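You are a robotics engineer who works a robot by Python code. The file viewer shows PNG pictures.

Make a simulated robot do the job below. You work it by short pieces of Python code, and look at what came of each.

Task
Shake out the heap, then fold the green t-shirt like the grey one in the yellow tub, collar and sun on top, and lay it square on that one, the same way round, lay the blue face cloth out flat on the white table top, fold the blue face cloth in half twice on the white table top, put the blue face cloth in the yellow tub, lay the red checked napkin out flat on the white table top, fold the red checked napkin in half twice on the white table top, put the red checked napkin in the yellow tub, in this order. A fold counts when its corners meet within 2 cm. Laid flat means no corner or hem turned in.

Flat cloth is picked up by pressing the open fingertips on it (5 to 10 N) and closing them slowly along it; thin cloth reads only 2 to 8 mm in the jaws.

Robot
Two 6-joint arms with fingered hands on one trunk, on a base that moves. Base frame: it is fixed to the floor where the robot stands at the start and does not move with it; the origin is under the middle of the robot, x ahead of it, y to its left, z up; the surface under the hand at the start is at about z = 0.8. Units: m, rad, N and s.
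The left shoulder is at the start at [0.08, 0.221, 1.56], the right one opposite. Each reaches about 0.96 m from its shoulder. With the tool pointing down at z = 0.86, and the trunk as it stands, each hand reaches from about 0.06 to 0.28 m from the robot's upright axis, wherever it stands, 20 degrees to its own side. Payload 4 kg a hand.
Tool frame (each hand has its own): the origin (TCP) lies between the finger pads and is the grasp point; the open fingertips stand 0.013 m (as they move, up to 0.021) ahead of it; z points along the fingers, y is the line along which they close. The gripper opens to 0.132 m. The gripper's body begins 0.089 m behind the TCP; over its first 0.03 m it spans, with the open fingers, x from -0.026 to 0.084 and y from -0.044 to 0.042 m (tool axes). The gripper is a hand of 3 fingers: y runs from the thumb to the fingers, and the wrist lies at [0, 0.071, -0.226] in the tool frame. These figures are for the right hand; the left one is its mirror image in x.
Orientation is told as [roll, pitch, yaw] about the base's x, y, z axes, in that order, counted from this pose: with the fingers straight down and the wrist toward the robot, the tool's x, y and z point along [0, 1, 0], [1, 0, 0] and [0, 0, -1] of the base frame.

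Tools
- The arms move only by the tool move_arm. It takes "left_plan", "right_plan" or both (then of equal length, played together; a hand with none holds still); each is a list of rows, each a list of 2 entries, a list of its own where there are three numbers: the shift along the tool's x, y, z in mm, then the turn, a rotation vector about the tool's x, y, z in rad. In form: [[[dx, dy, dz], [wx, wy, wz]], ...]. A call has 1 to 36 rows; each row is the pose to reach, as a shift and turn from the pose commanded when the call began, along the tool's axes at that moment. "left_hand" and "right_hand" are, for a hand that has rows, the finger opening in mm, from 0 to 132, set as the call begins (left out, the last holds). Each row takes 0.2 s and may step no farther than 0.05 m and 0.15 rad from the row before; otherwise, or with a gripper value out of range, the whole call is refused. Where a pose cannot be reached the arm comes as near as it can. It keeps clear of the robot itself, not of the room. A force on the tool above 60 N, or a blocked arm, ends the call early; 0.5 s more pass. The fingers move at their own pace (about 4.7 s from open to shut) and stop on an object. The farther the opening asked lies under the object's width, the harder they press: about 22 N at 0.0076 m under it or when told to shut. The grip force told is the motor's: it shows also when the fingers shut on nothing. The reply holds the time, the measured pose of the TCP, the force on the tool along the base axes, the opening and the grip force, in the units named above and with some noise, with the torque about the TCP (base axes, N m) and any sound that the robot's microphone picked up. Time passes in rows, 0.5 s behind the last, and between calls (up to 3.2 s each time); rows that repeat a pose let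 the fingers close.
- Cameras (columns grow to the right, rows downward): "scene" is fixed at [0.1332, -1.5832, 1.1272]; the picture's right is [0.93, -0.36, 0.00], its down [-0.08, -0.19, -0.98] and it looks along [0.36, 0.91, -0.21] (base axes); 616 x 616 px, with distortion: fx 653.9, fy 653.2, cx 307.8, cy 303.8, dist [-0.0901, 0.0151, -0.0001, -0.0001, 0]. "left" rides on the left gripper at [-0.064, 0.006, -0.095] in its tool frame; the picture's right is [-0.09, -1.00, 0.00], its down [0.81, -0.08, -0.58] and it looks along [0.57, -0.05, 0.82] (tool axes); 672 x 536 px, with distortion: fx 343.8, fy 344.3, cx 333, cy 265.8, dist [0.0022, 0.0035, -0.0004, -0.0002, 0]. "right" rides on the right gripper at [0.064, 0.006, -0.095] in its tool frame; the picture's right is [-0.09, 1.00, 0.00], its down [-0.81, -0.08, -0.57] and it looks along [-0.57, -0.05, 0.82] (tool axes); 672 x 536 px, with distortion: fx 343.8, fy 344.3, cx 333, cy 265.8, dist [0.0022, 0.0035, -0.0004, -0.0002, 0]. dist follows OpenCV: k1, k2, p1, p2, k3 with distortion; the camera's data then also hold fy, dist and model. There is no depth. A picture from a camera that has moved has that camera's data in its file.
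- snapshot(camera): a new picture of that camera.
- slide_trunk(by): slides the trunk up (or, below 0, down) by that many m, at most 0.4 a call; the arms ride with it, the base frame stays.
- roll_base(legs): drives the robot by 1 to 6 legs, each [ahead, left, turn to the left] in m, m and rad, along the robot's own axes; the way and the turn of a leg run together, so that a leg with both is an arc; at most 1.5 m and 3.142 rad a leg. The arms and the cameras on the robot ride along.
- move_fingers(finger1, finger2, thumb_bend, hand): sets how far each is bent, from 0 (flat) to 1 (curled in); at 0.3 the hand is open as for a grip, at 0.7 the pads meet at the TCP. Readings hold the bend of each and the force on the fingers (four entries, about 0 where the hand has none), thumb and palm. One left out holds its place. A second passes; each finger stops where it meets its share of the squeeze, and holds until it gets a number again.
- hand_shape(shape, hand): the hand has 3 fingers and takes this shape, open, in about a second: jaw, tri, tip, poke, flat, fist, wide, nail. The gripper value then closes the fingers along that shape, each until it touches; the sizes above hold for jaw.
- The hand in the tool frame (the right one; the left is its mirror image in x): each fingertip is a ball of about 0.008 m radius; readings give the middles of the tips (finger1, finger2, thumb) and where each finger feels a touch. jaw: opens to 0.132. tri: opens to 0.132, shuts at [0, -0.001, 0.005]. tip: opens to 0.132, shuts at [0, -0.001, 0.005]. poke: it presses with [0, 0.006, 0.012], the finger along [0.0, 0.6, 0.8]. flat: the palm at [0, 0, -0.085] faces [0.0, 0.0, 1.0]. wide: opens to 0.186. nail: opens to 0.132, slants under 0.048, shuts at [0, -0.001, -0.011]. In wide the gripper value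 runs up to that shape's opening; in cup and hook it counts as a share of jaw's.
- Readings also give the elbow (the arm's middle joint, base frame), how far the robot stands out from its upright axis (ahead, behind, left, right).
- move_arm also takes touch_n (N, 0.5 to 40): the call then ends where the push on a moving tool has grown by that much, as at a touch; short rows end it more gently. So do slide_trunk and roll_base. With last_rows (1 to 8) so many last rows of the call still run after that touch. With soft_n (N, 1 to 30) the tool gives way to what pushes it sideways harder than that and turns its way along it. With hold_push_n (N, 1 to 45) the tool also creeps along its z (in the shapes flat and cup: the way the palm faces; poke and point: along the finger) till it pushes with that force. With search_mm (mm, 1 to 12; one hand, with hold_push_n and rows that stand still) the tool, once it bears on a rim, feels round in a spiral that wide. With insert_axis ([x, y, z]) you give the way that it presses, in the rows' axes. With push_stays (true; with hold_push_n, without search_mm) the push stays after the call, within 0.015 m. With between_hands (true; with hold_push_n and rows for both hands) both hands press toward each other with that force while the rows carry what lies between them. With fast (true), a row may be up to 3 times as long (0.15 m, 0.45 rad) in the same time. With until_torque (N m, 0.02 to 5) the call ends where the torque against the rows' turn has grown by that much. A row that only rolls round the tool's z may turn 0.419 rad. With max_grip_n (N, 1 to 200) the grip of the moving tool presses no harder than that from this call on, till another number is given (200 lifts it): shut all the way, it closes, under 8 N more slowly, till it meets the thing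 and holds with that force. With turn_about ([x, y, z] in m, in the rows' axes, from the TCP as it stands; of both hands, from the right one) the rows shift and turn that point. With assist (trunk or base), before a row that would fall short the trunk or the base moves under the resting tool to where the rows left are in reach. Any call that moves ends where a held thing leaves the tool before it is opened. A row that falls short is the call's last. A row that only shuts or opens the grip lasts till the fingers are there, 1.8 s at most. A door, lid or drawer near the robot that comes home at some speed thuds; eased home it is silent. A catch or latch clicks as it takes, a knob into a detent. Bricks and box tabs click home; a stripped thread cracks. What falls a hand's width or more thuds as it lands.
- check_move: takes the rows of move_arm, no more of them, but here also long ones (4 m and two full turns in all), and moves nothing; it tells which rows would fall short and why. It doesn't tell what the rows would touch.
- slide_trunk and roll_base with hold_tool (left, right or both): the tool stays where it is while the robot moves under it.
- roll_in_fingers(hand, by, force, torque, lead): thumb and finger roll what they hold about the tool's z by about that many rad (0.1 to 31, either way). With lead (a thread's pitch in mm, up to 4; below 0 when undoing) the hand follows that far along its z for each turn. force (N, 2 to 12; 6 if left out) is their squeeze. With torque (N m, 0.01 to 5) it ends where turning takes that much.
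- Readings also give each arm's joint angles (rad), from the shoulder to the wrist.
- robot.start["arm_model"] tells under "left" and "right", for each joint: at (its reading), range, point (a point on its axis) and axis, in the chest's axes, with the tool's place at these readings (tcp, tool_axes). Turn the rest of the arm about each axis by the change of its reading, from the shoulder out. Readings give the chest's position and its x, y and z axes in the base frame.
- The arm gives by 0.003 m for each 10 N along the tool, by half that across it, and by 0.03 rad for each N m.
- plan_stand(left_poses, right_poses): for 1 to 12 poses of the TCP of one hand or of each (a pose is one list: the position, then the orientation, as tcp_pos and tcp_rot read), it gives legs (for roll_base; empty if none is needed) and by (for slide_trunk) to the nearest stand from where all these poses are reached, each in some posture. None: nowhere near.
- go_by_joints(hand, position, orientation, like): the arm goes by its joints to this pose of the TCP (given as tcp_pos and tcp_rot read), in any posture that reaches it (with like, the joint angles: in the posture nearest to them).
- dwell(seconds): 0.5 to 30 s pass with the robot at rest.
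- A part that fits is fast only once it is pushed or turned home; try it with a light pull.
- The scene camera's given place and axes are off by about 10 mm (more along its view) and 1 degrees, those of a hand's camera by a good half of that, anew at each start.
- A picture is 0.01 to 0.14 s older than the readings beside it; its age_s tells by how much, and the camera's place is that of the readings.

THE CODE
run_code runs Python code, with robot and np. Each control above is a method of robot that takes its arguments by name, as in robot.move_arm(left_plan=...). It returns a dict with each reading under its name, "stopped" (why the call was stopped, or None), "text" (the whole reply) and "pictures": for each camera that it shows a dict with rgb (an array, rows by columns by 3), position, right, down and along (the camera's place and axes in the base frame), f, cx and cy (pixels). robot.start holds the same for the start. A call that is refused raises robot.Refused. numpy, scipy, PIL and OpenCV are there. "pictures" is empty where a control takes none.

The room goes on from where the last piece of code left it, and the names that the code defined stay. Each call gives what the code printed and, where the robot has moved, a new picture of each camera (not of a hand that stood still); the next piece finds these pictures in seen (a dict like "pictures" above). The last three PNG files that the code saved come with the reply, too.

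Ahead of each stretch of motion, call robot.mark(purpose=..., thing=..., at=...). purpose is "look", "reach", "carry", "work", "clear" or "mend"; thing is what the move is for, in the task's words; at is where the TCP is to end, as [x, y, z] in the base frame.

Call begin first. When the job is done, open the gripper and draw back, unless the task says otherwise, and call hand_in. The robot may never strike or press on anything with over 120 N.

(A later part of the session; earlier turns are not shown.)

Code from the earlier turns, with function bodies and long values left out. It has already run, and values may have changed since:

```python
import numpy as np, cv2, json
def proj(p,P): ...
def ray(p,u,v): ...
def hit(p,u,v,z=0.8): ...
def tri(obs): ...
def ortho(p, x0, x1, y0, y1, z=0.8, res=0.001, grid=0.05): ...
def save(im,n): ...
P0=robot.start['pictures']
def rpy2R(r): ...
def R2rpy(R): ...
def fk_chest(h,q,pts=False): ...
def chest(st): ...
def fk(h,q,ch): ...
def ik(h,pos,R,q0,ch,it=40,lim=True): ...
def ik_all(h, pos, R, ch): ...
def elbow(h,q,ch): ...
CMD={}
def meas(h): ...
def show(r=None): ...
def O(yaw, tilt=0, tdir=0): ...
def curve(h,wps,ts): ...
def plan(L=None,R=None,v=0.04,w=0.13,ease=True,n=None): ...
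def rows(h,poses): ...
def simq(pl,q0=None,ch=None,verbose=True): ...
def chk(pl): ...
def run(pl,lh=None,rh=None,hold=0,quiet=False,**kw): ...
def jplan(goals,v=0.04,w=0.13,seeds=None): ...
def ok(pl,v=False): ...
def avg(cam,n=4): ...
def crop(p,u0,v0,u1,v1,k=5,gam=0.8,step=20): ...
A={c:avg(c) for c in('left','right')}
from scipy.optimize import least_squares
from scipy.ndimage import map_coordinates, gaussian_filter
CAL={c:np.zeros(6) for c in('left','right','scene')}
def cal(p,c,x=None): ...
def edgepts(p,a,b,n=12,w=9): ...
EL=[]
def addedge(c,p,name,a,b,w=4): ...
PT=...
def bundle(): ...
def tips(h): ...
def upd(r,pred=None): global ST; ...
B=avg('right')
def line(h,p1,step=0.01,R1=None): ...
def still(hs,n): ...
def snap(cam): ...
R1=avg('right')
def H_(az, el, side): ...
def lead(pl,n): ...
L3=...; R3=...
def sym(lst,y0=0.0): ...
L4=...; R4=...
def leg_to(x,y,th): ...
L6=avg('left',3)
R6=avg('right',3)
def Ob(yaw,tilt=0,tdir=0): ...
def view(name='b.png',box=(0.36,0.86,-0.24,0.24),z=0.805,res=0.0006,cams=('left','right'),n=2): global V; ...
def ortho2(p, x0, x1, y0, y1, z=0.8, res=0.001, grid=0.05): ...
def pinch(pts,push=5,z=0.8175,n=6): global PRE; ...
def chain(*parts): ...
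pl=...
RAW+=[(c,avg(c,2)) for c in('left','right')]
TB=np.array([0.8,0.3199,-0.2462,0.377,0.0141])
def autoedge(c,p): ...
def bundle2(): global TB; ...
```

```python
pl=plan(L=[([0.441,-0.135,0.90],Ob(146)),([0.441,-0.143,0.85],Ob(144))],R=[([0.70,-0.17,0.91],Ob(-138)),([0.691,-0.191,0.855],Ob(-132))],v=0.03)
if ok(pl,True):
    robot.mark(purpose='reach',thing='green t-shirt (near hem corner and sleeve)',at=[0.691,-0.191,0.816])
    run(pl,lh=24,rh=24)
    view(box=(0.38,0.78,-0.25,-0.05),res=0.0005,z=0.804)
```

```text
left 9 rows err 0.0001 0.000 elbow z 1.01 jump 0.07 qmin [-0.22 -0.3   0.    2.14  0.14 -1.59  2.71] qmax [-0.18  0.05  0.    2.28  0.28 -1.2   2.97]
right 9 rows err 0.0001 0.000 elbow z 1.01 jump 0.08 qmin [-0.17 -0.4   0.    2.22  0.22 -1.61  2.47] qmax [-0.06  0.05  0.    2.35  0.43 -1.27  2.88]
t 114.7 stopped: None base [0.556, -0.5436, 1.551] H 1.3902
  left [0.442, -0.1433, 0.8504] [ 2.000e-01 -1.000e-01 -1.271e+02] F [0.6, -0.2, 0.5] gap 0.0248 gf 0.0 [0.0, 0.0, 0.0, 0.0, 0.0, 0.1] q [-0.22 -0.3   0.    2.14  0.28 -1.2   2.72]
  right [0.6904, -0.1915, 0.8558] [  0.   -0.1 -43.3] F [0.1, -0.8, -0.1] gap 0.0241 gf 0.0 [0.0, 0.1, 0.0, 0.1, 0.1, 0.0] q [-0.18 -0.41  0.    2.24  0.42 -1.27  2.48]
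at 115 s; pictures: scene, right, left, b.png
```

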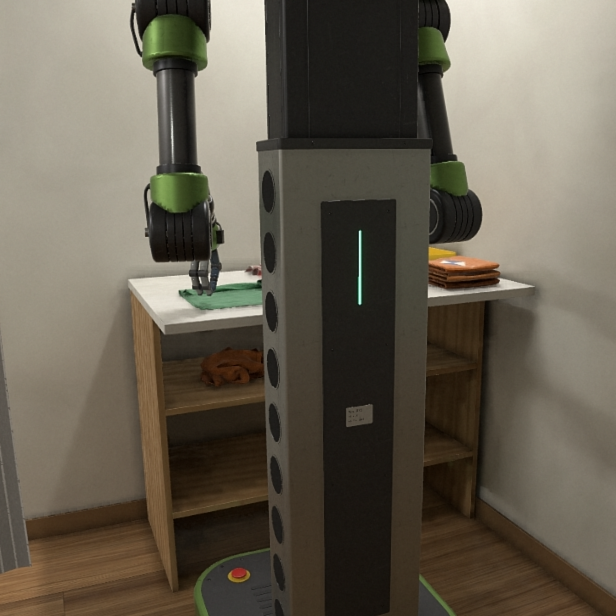

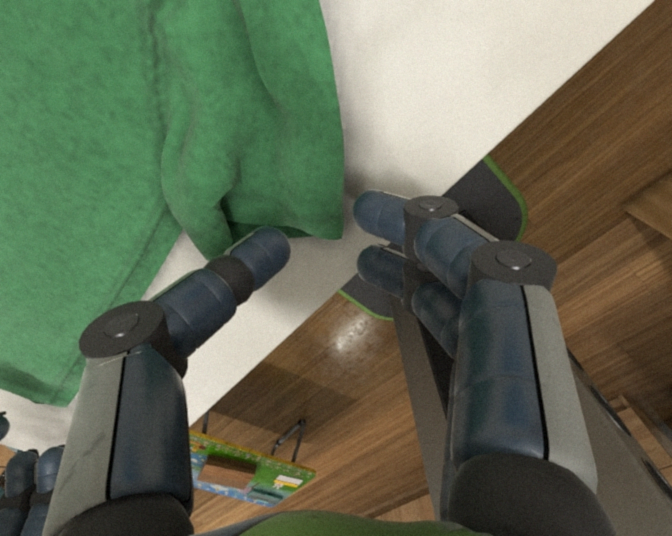

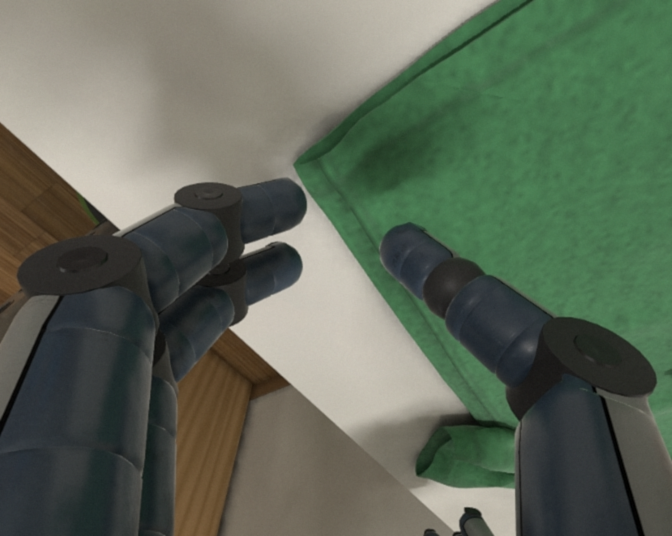

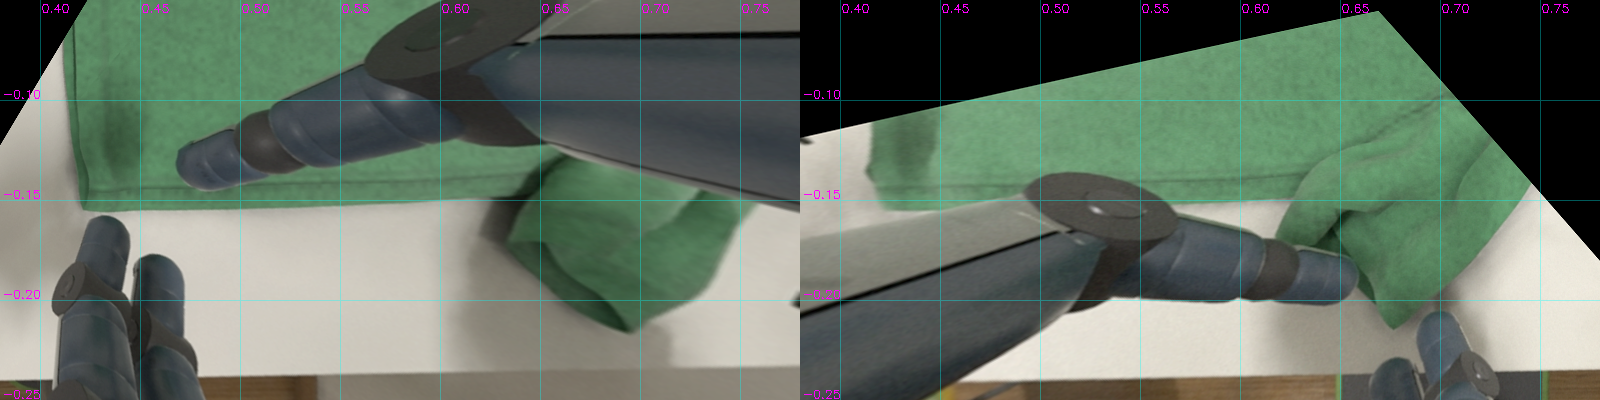

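```python
pinch({'left':(0.441,-0.144),'right':(0.688,-0.187)},push=6)
```

```text
t 117.0 stopped: None base [0.556, -0.5436, 1.551] H 1.3904
  left [0.4409, -0.1435, 0.8155] [ 1.00e-01  2.00e-01 -1.27e+02] F [0.8, 0.4, 4.5] gap 0.025 gf 0.0 [0.1, 0.1, 0.1, 0.1, 0.1, 0.0] q [-0.22 -0.32  0.    2.05  0.3  -1.1   2.68]
  right [0.6871, -0.1866, 0.8153] [  0.1   0.1 -43.3] F [-0.3, -1.2, 5.5] gap 0.0245 gf 0.0 [0.1, 0.1, 0.0, 0.0, 0.0, 0.0] q [-0.19 -0.4   0.    2.11  0.44 -1.16  2.43]
t 119.9 stopped: None base [0.556, -0.5436, 1.551] H 1.3903
  left [0.4409, -0.1434, 0.8154] [ 1.00e-01  3.00e-01 -1.27e+02] F [1.0, 0.7, 6.6] gap 0.0 gf 22.2 [0.1, 0.0, 0.0, 0.0, 0.0, 0.1] q [-0.22 -0.32  0.    2.05  0.3  -1.09  2.68]
  right [0.6873, -0.1866, 0.8156] [  0.1   0.1 -43.3] F [-0.7, 0.4, 5.5] gap 0.0 gf 21.7 [0.0, 0.0, 0.0, 0.0, 0.0, 0.0] q [-0.19 -0.4   0.    2.12  0.44 -1.16  2.43]
at 120 s; pictures: scene, right, left, a.png
```

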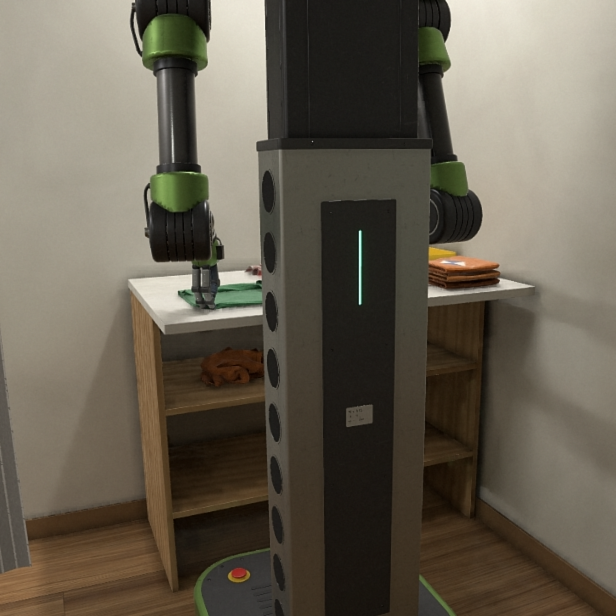

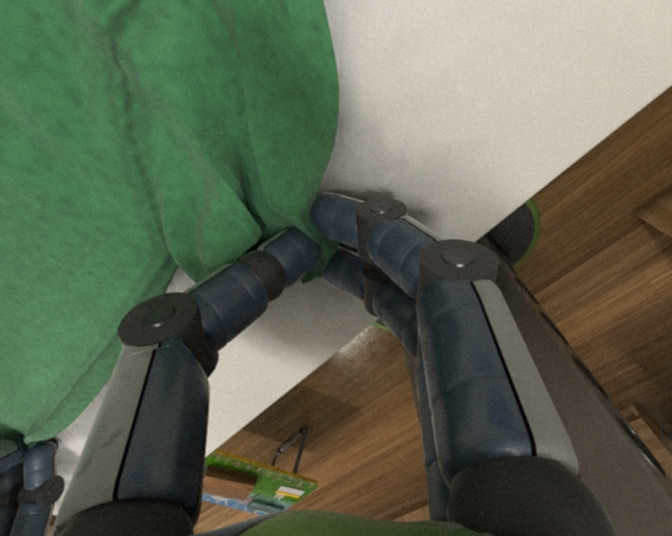

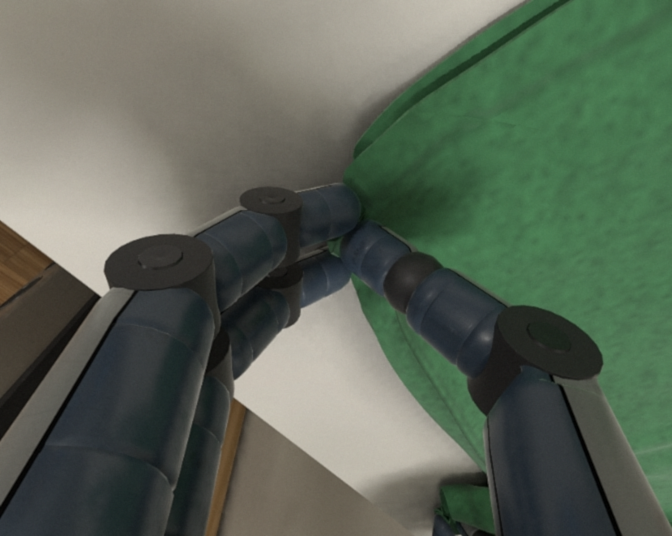

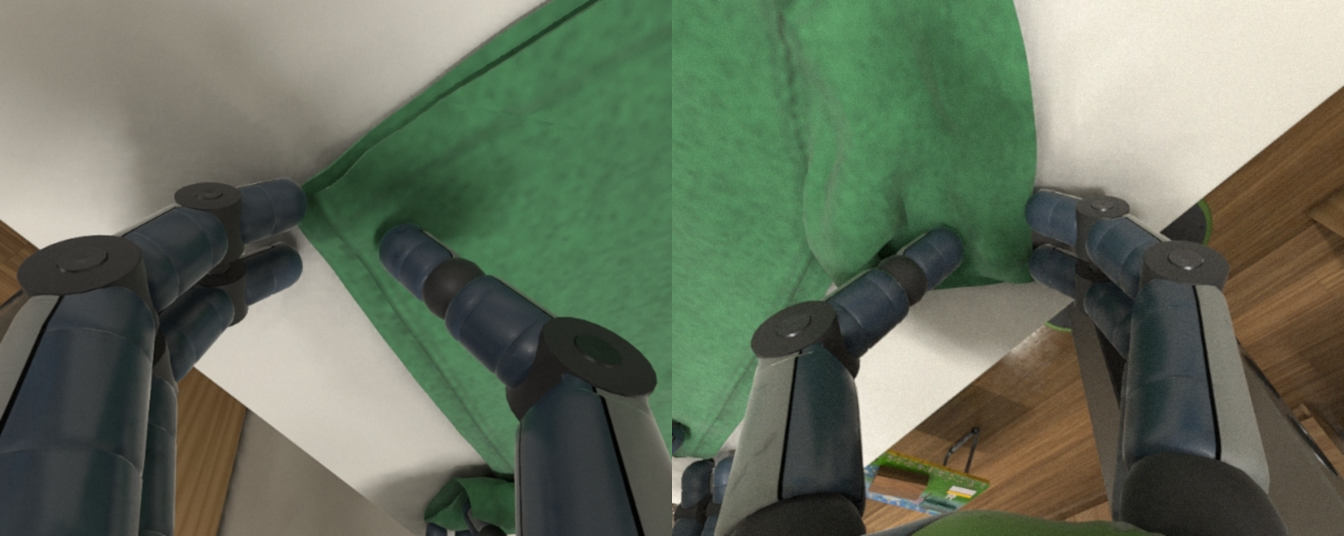

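```python
robot.mark(purpose='work',thing='green t-shirt (fold near side in)',at=[0.70,-0.095,0.895])
pl=plan(L=[([0.441,-0.133,0.842],Ob(146,-3)),([0.439,-0.095,0.862],Ob(150,-10))],R=[([0.691,-0.165,0.862],Ob(-138,-3)),([0.70,-0.095,0.897],Ob(-146,-10))],v=0.018,w=0.06)
if ok(pl): run(pl)
```

```text
t 122.6 stopped: None base [0.556, -0.5436, 1.551] H 1.3902
  left [0.4388, -0.095, 0.8591] [   5.2   -8.7 -121.5] F [0.4, -0.2, -0.4] gap 0.0 gf 21.6 [0.0, 0.1, 0.0, 0.0, 0.1, 0.0] q [-0.18 -0.07  0.    1.98  0.25 -1.42  2.85]
  right [0.7008, -0.0947, 0.8938] [ -6.   -8.6 -56.8] F [-0.6, -1.1, -0.2] gap 0.0 gf 22.1 [0.0, 0.0, 0.1, 0.0, 0.0, 0.1] q [-0.12 -0.03  0.    2.04  0.31 -1.55  2.78]
at 123 s; pictures: scene, right, left
```

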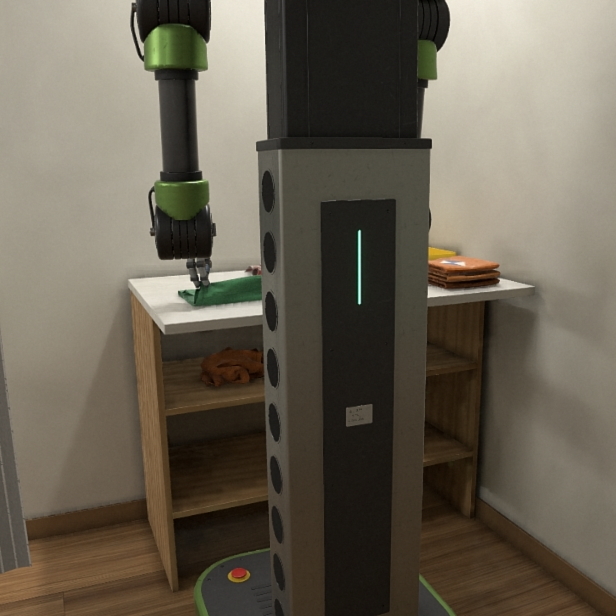

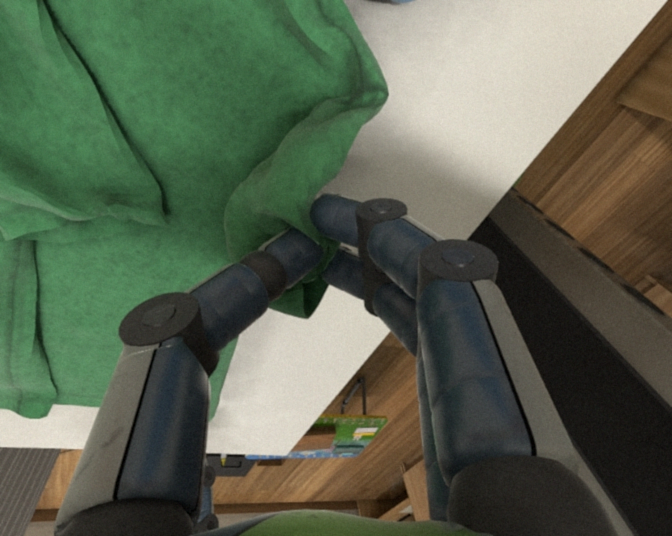

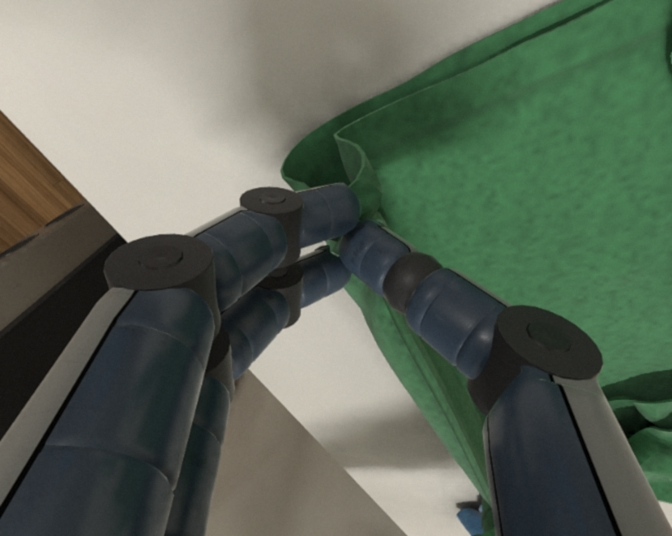

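```python
robot.mark(purpose='work',thing='green t-shirt (fold near side in)',at=[0.705,0.025,0.842])
pl=plan(L=[([0.437,-0.05,0.852],Ob(152,-18)),([0.435,-0.016,0.827],Ob(153,-25))],R=[([0.704,-0.02,0.882],Ob(-151,-18)),([0.705,0.025,0.842],Ob(-153,-25))],v=0.018,w=0.06)
if ok(pl,True):
    run(pl)
    view(box=(0.38,0.84,-0.16,0.14),res=0.0006,z=0.81)
```

```text
left 10 rows err 0.0002 0.000 elbow z 1.01 jump 0.08 qmin [-0.17 -0.04  0.    1.44  0.26 -1.51  2.85] qmax [-0.12  0.29  0.    1.95  0.27 -1.43  2.87]
right 10 rows err 0.0002 0.000 elbow z 1.02 jump 0.10 qmin [-0.12  0.01  0.    1.29  0.28 -1.57  2.79] qmax [-0.09  0.42  0.    2.    0.31 -1.48  2.85]
t 125.1 stopped: None base [0.556, -0.5436, 1.551] H 1.3902
  left [0.4352, -0.0158, 0.8276] [  11.9  -22.  -120.6] F [0.8, -0.3, 0.8] gap 0.0 gf 22.2 [0.1, 0.0, 0.0, 0.0, 0.0, 0.1] q [-0.12  0.27  0.    1.47  0.27 -1.5   2.87]
  right [0.7041, 0.025, 0.8427] [-11.9 -21.8 -61.9] F [-1.8, -0.7, 0.1] gap 0.0 gf 22.0 [0.0, 0.0, 0.0, 0.0, 0.1, 0.0] q [-0.1   0.4   0.    1.33  0.28 -1.49  2.85]
at 125 s; pictures: scene, right, left, b.png
```

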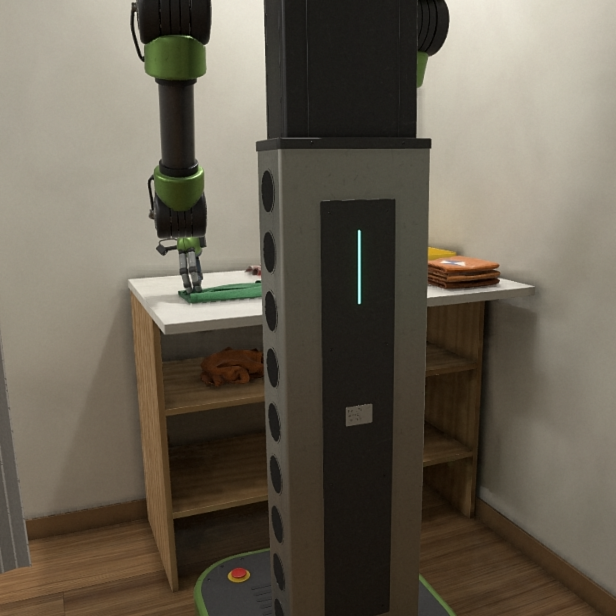

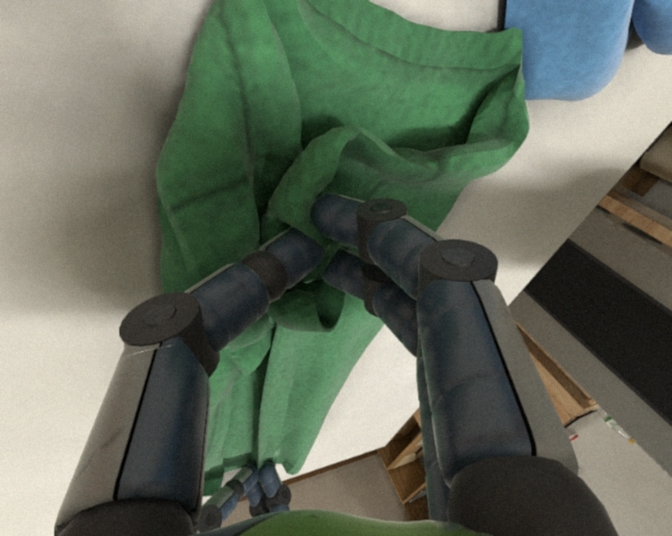

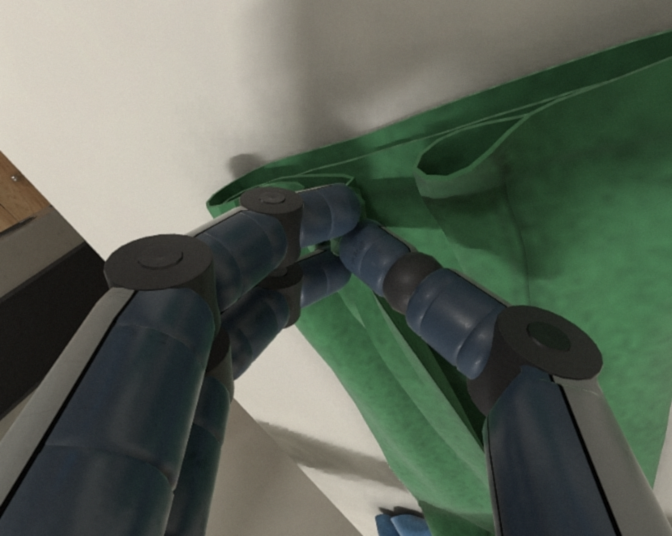

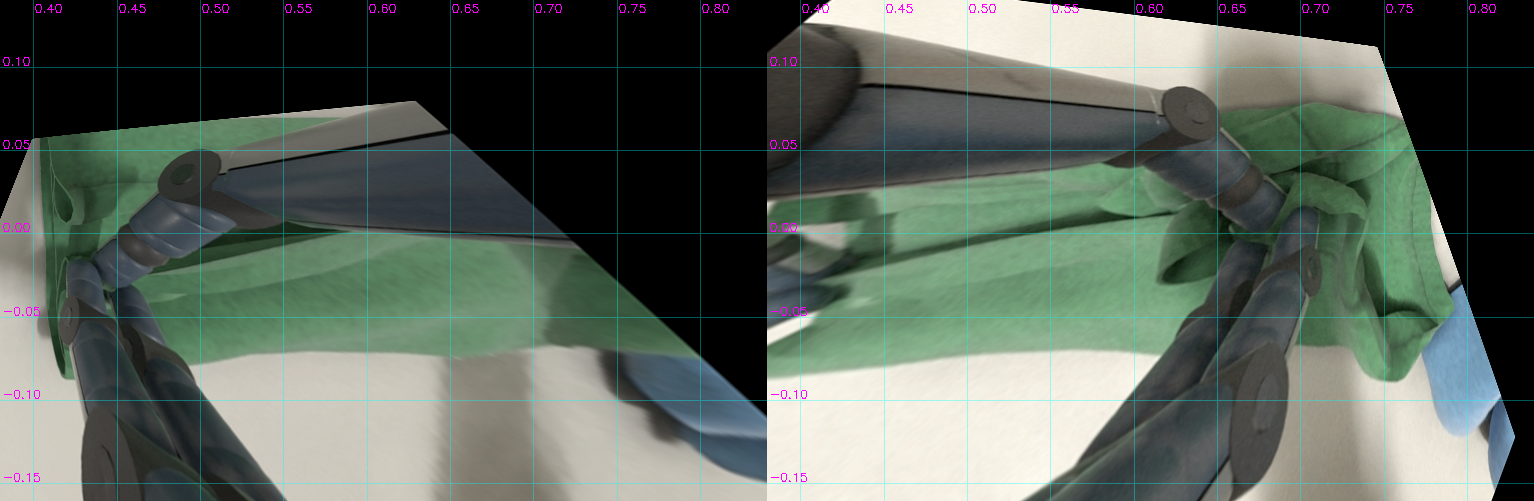

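```python
pl=plan(L=[([0.435,-0.017,0.824],None)],R=[([0.67,0.012,0.836],None)],v=0.012)
run(pl,quiet=True)
save(snap('right')['rgb'],'a.png')
robot.mark(purpose='clear',thing='green t-shirt',at=[0.74,0.03,1.0])
pl=chain(lambda:plan(L=[([0.435,-0.008,0.829],Ob(153,-20))],R=[([0.67,0.018,0.842],Ob(-153,-20))],n=5,ease=False),
         lambda:plan(L=[([0.435,0.008,0.85],Ob(153,-12)),([0.44,0.03,1.0],Ob(152,0))],R=[([0.672,0.032,0.868],Ob(-153,-12)),([0.75,0.03,1.0],Ob(-152,0))],v=0.03))
if ok(pl,True):
    run(pl,lh=24,rh=28)
    view(box=(0.38,0.84,-0.16,0.14),res=0.0006,z=0.81)
```

```text
left 13 rows err 0.0002 0.000 elbow z 1.03 jump 0.08 qmin [-0.14  0.21  0.    1.45  0.22 -1.58  2.84] qmax [-0.12  0.28  0.    1.96  0.27 -1.38  2.87]
right 13 rows err 0.0002 0.000 elbow z 1.04 jump 0.10 qmin [-0.17  0.28  0.    1.34  0.22 -1.6   2.77] qmax [-0.01  0.38  0.    1.96  0.3  -1.38  2.91]
t 130.2 stopped: None base [0.556, -0.5436, 1.551] H 1.3902
  left [0.4409, 0.0298, 1.0] [   0.    -0.2 -118.9] F [0.1, 0.0, 0.4] gap 0.025 gf 0.1 [0.1, 0.0, 0.0, 0.0, 0.0, 0.0] q [-0.15  0.28  0.    1.98  0.21 -1.59  2.88]
  right [0.7503, 0.0303, 1.0003] [  0.   -0.1 -63. ] F [-0.2, -0.6, 0.1] gap 0.0279 gf 0.0 [0.0, 0.0, 0.0, 0.1, 0.1, 0.0] q [-0.01  0.28  0.    1.98  0.3  -1.61  2.77]
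at 130 s; pictures: scene, right, left, a.png, b.png
```

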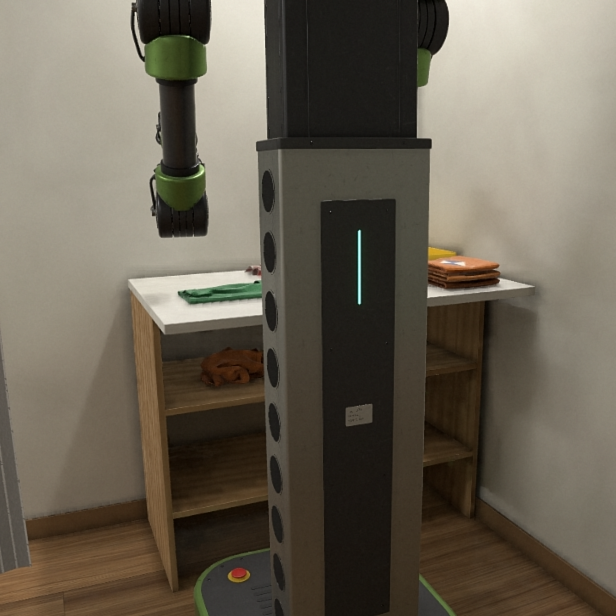

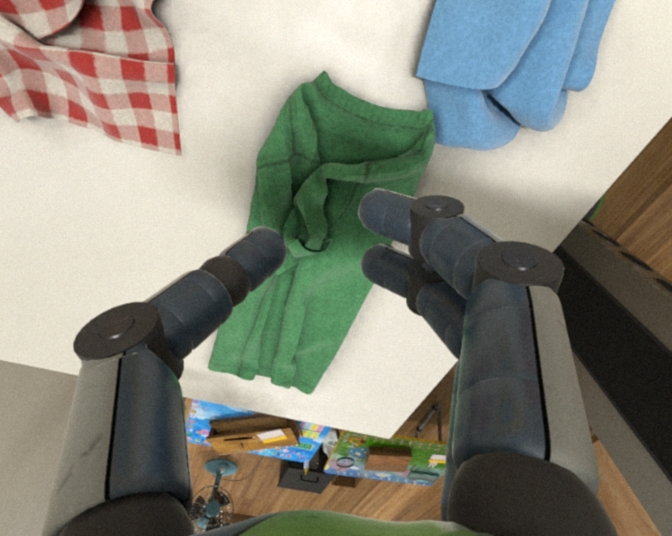

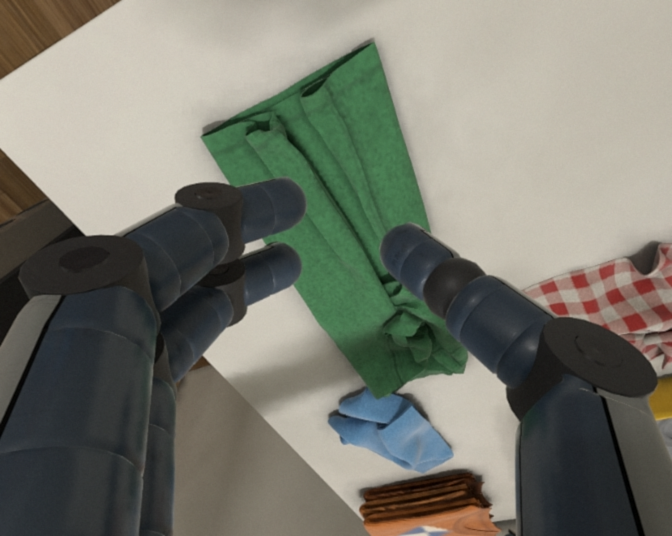

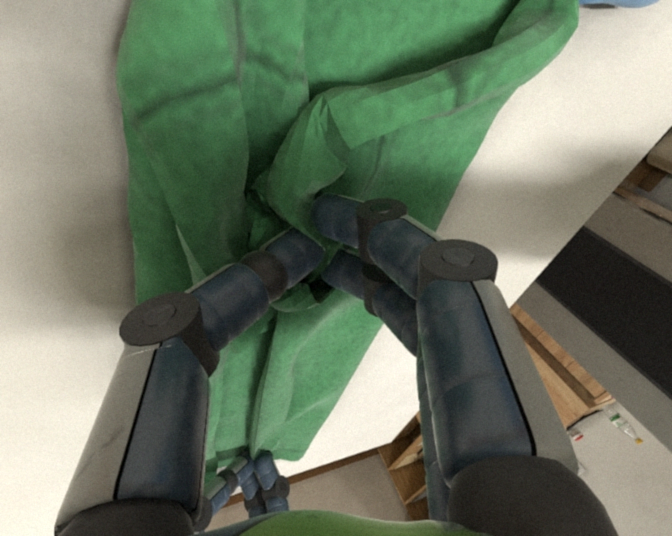

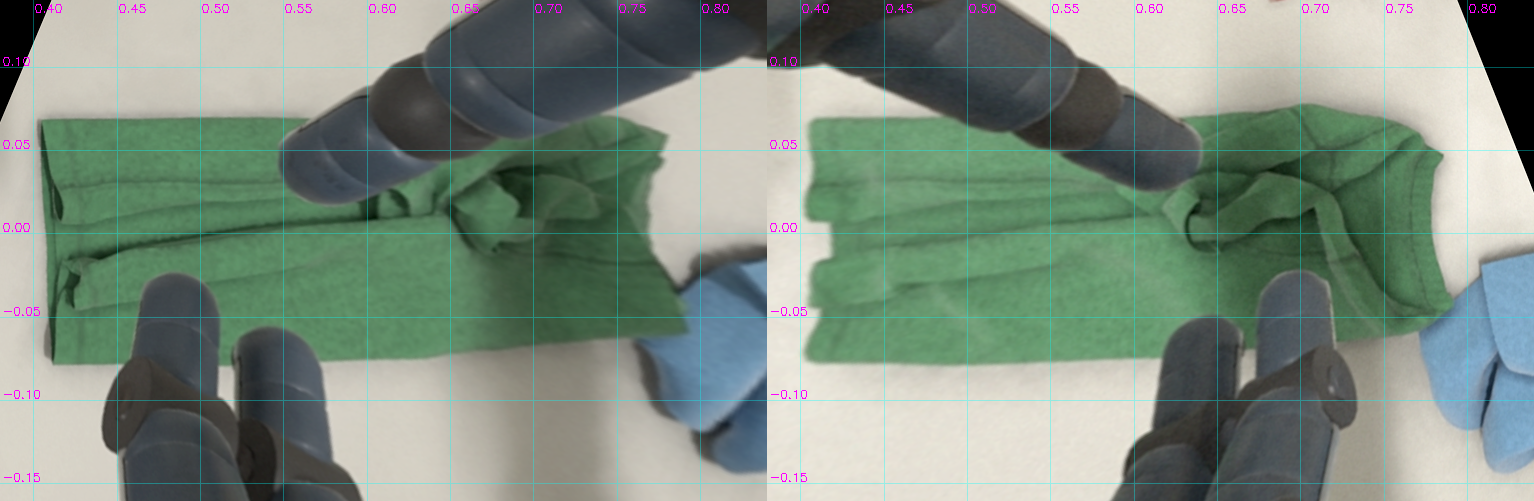

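```python
L7,R7=avg('left',4),avg('right',4);L7c,R7c=cal(L7,'left'),cal(R7,'right')
save(crop(R7,240,60,450,290,5,0.6),'a.png');save(crop(L7,340,280,490,410,7,0.6),'b.png')
```

```text
at 130 s; pictures: a.png, b.png
```

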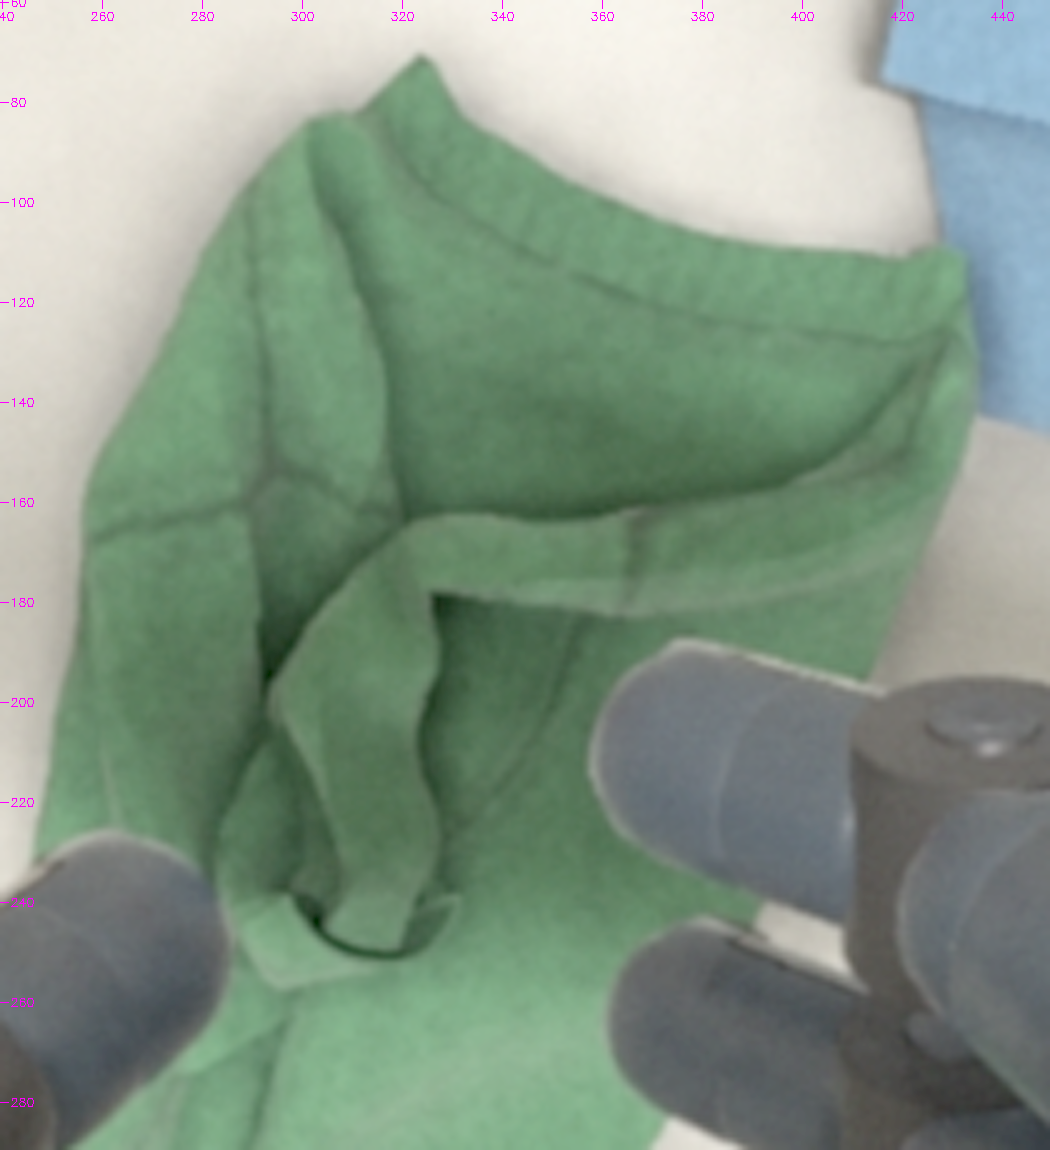

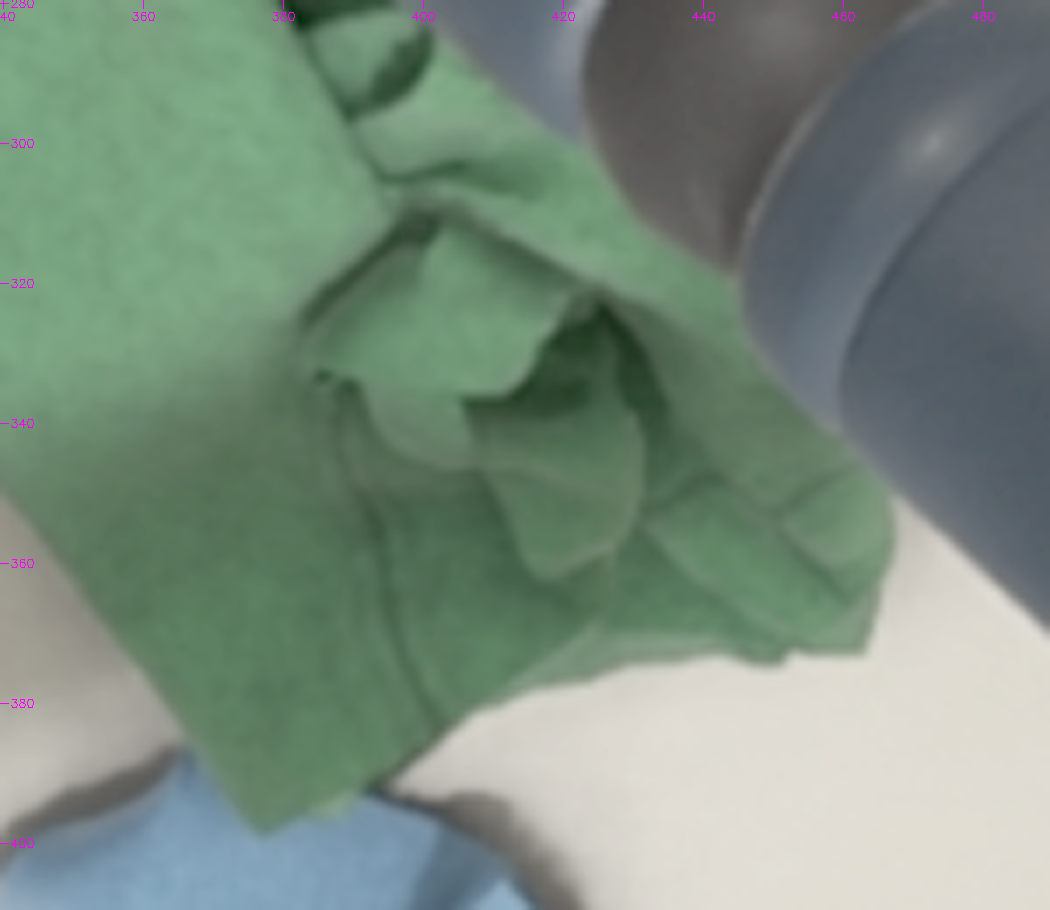

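```python
print('seam top',tri([(R7c,365,181),(L7c,402,384)]))
print('ridge far end',tri([(R7c,324,177),(L7c,425,369)]))
print('corner',tri([(R7c,425,167),(L7c,377,399)]))
print('neck near',tri([(R7c,431,110),(L7c,388,396)]))
print('neck far',tri([(R7c,324,70),(L7c,463,373)]))
print('far junction',tri([(R7c,291,157),(L7c,451,353)]))
print('cuff',tri([(R7c,315,250),(L7c,408,336)]))
for uv in [(203,136),(374,42),(248,134),(303,97)]: print(hit(L7c,*uv,0.806).round(3))
```

```text
seam top (array([ 0.72876568, -0.01031904,  0.84247823]), [array([0.1, 0.1]), array([ 0.1, -0.1])])
ridge far end (array([0.71820433, 0.02052901, 0.83802929]), [array([0.5, 0.2]), array([ 0.4, -0.1])])
corner (array([ 0.75513016, -0.05006715,  0.83644297]), [array([-1.5, -0.7]), array([-0.9,  0.5])])
neck near (array([ 0.79141618, -0.04261908,  0.81022798]), [array([0.3, 0.2]), array([ 0.2, -0.1])])
neck far (array([0.78546775, 0.0532349 , 0.80670138]), [array([-7.6, -3.1]), array([-4.8,  1.3])])
far junction (array([0.71931268, 0.05165985, 0.82460834]), [array([-1.2, -0.4]), array([-0.9,  0.2])])
cuff (array([0.65426911, 0.01133918, 0.84424738]), [array([-6.3, -2.5]), array([-5.5,  2.3])])
[ 0.412 -0.078  0.806]
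[0.405 0.069 0.806]
[ 0.425 -0.044  0.806]
[0.418 0.008 0.806]
at 130 s; pictures: none, as the robot has not moved
```

```python
pl=plan(R=[([0.733,-0.008,0.89],O(5)),([0.732,-0.011,0.836],O(10))],v=0.025,w=0.13)
if ok(pl,True):
    robot.mark(purpose='mend',thing='green t-shirt (near shoulder flap)',at=[0.732,-0.011,0.836])
    run(pl,rh=32)
    save(snap('right')['rgb'],'a.png')
    run(still(['right'],6),rh=0)
    save(crop(snap('left'),300,220,560,430,4,0.6),'b.png')
```

```text
right 13 rows err 0.0002 0.000 elbow z 1.04 jump 0.13 qmin [-0.    0.24  0.    1.52  0.33 -1.92  1.52] qmax [ 0.04  0.29  0.    1.96  0.74 -1.62  2.73]
t 133.3 stopped: None base [0.556, -0.5436, 1.551] H 1.3902
  left [0.441, 0.0297, 0.9998] [   0.    -0.3 -118.9] F [0.1, 0.0, 0.3] gap 0.025 gf 0.0 [0.0, 0.0, 0.1, 0.1, 0.0, 0.1] q [-0.15  0.28  0.    1.98  0.21 -1.59  2.88]
  right [0.7319, -0.0113, 0.8363] [-0.1  0.  10. ] F [-0.5, -0.8, 0.6] gap 0.0313 gf 0.1 [0.0, 0.0, 0.0, 0.0, 0.0, 0.0] q [ 0.03  0.23  0.    1.54  0.71 -1.87  1.53]
t 136.4 stopped: None base [0.556, -0.5436, 1.551] H 1.3902
  left [0.441, 0.0297, 0.9998] [   0.    -0.3 -118.9] F [-0.1, -0.1, 0.4] gap 0.025 gf 0.0 [0.0, 0.1, 0.1, 0.1, 0.0, 0.1] q [-0.15  0.28  0.    1.98  0.21 -1.59  2.88]
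  right [0.7321, -0.011, 0.8363] [-0.1  0.  10. ] F [-0.5, -0.7, 0.5] gap 0.0 gf 21.7 [0.0, 0.0, 0.1, 0.0, 0.0, 0.0] q [ 0.03  0.23  0.    1.54  0.71 -1.87  1.53]
at 137 s; pictures: scene, right, a.png, b.png
```

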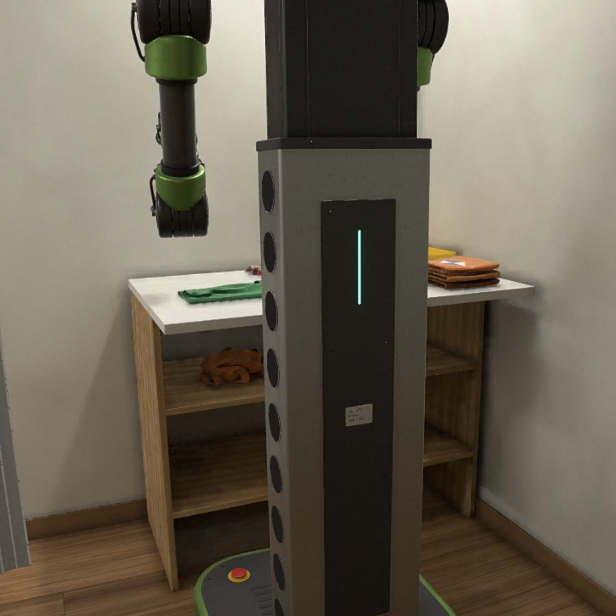

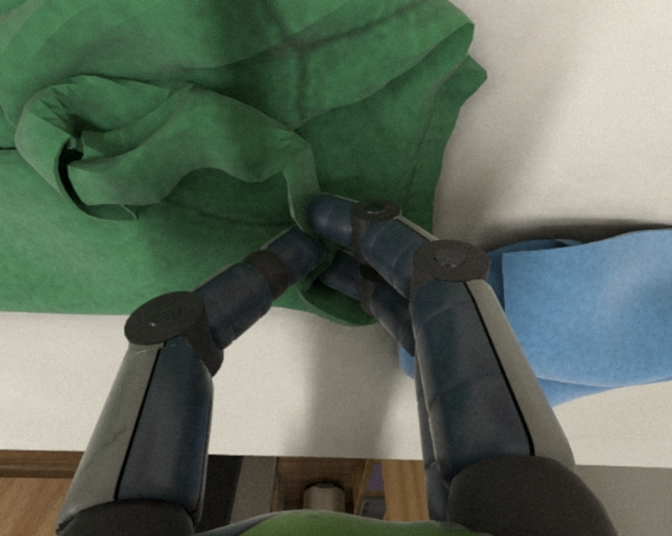

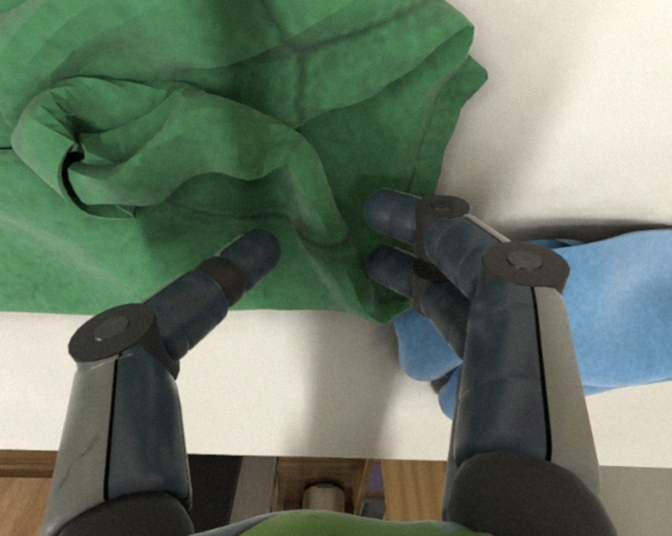

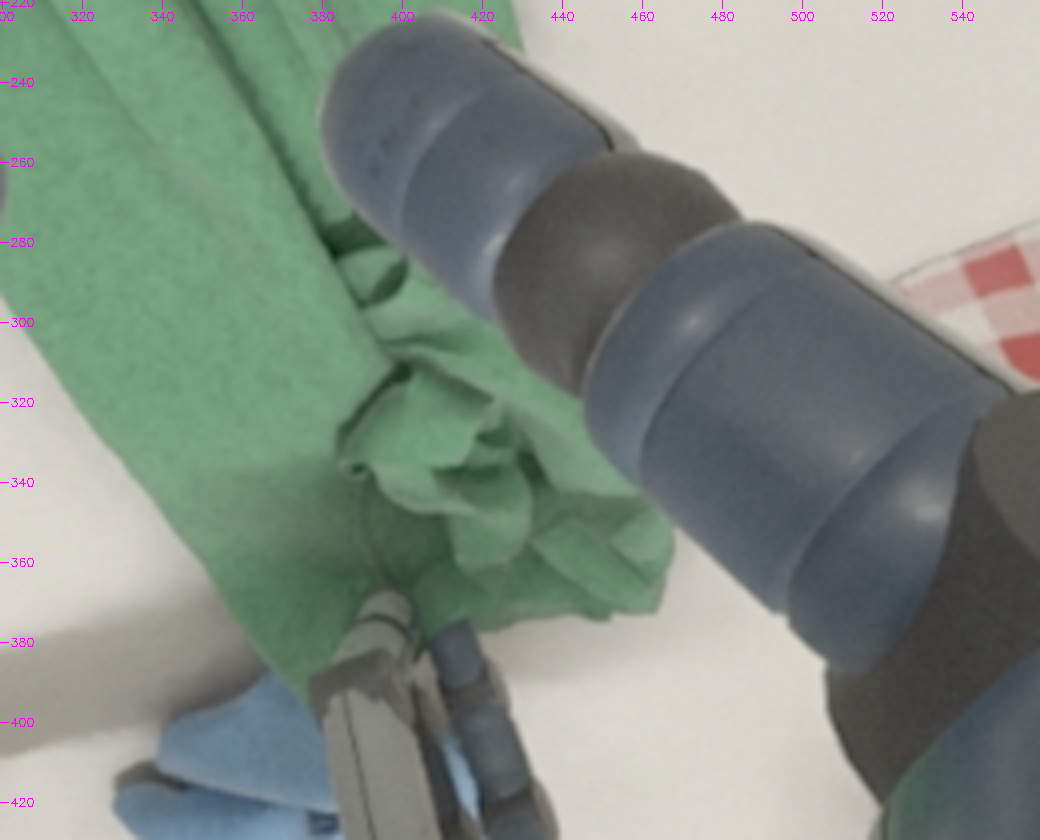

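```python
pl=plan(R=[([0.738,-0.045,0.85],None),([0.742,-0.088,0.842],None),([0.743,-0.068,0.836],None),([0.743,-0.05,0.825],None)],v=0.014)
robot.mark(purpose='mend',thing='green t-shirt (near shoulder flap)',at=[0.743,-0.05,0.825])
if ok(pl): 
    run(pl)
    view(box=(0.38,0.84,-0.16,0.14),res=0.0006,z=0.81)
```

```text
t 139.2 stopped: None base [0.556, -0.5436, 1.551] H 1.3902
  left [0.4408, 0.03, 1.0] [   0.    -0.3 -118.9] F [0.5, -0.6, -0.1] gap 0.025 gf 0.1 [0.0, 0.0, 0.0, 0.0, 0.0, 0.0] q [-0.15  0.28  0.    1.98  0.21 -1.59  2.88]
  right [0.7431, -0.0498, 0.8252] [-0.2  0.  10. ] F [-0.4, -1.4, 0.5] gap 0.0 gf 22.2 [0.0, 0.0, 0.1, 0.0, 0.0, 0.0] q [ 0.06  0.12  0.    1.64  0.71 -1.88  1.5 ]
at 139 s; pictures: scene, right, b.png
```

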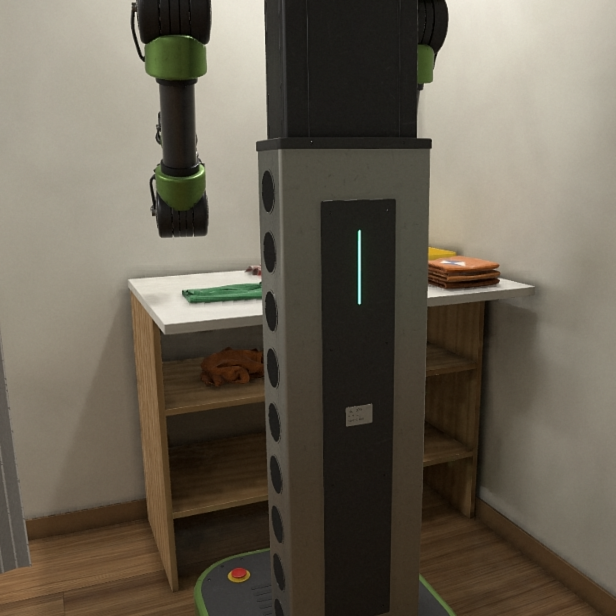

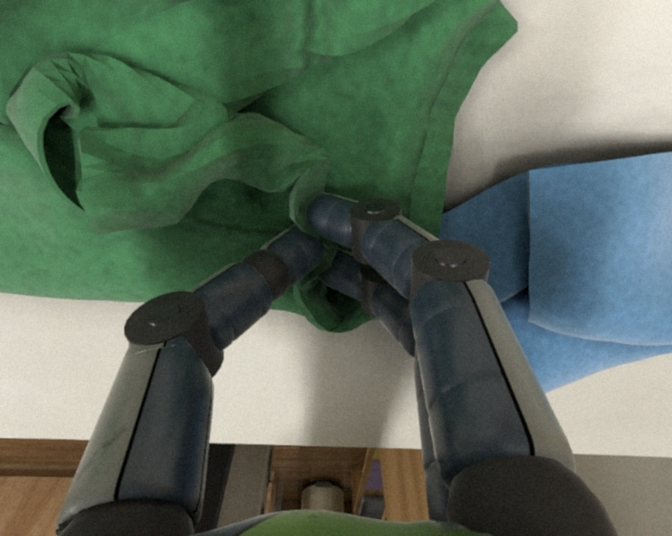

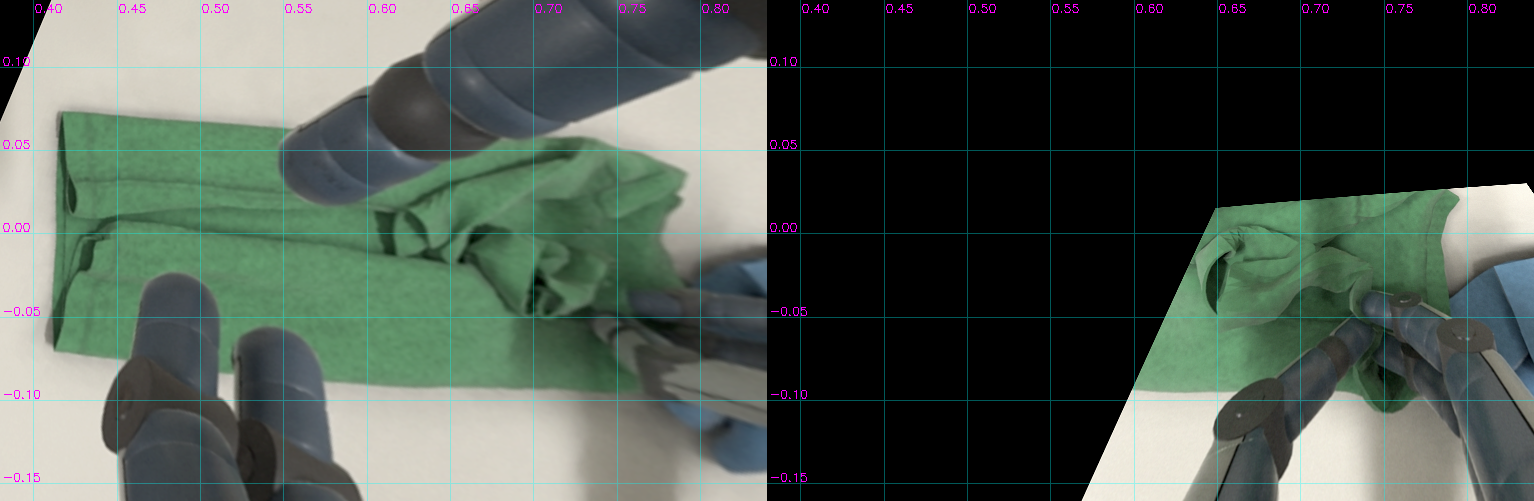

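```python
robot.mark(purpose='clear',thing='green t-shirt',at=[0.76,-0.03,1.0])
pl=chain(lambda:still(['right'],4),lambda:plan(R=[([0.745,-0.048,0.865],O(8)),([0.76,-0.03,1.0],O(-45))],v=0.03))
if ok(pl,True):
    run(pl,rh=26)
    view(box=(0.38,0.86,-0.16,0.14),res=0.0006,z=0.81)
```

```text
right 15 rows err 0.0002 0.000 elbow z 1.02 jump 0.13 qmin [ 0.06  0.14  0.    1.62  0.52 -1.93  1.5 ] qmax [ 0.08  0.18  0.    2.11  0.75 -1.76  2.52]
t 143.4 stopped: None base [0.556, -0.5436, 1.551] H 1.3902
  left [0.4408, 0.03, 1.0] [   0.    -0.3 -118.9] F [0.4, -0.6, 0.0] gap 0.025 gf 0.1 [0.0, 0.1, 0.0, 0.0, 0.0, 0.0] q [-0.15  0.28  0.    1.98  0.21 -1.59  2.88]
  right [0.7597, -0.0304, 0.9997] [ -0.2   0.1 -44.9] F [0.2, -1.0, 0.0] gap 0.0272 gf 0.1 [0.1, 0.1, 0.0, 0.0, 0.0, 0.1] q [ 0.07  0.18  0.    2.12  0.53 -1.77  2.52]
at 143 s; pictures: scene, right, b.png
```

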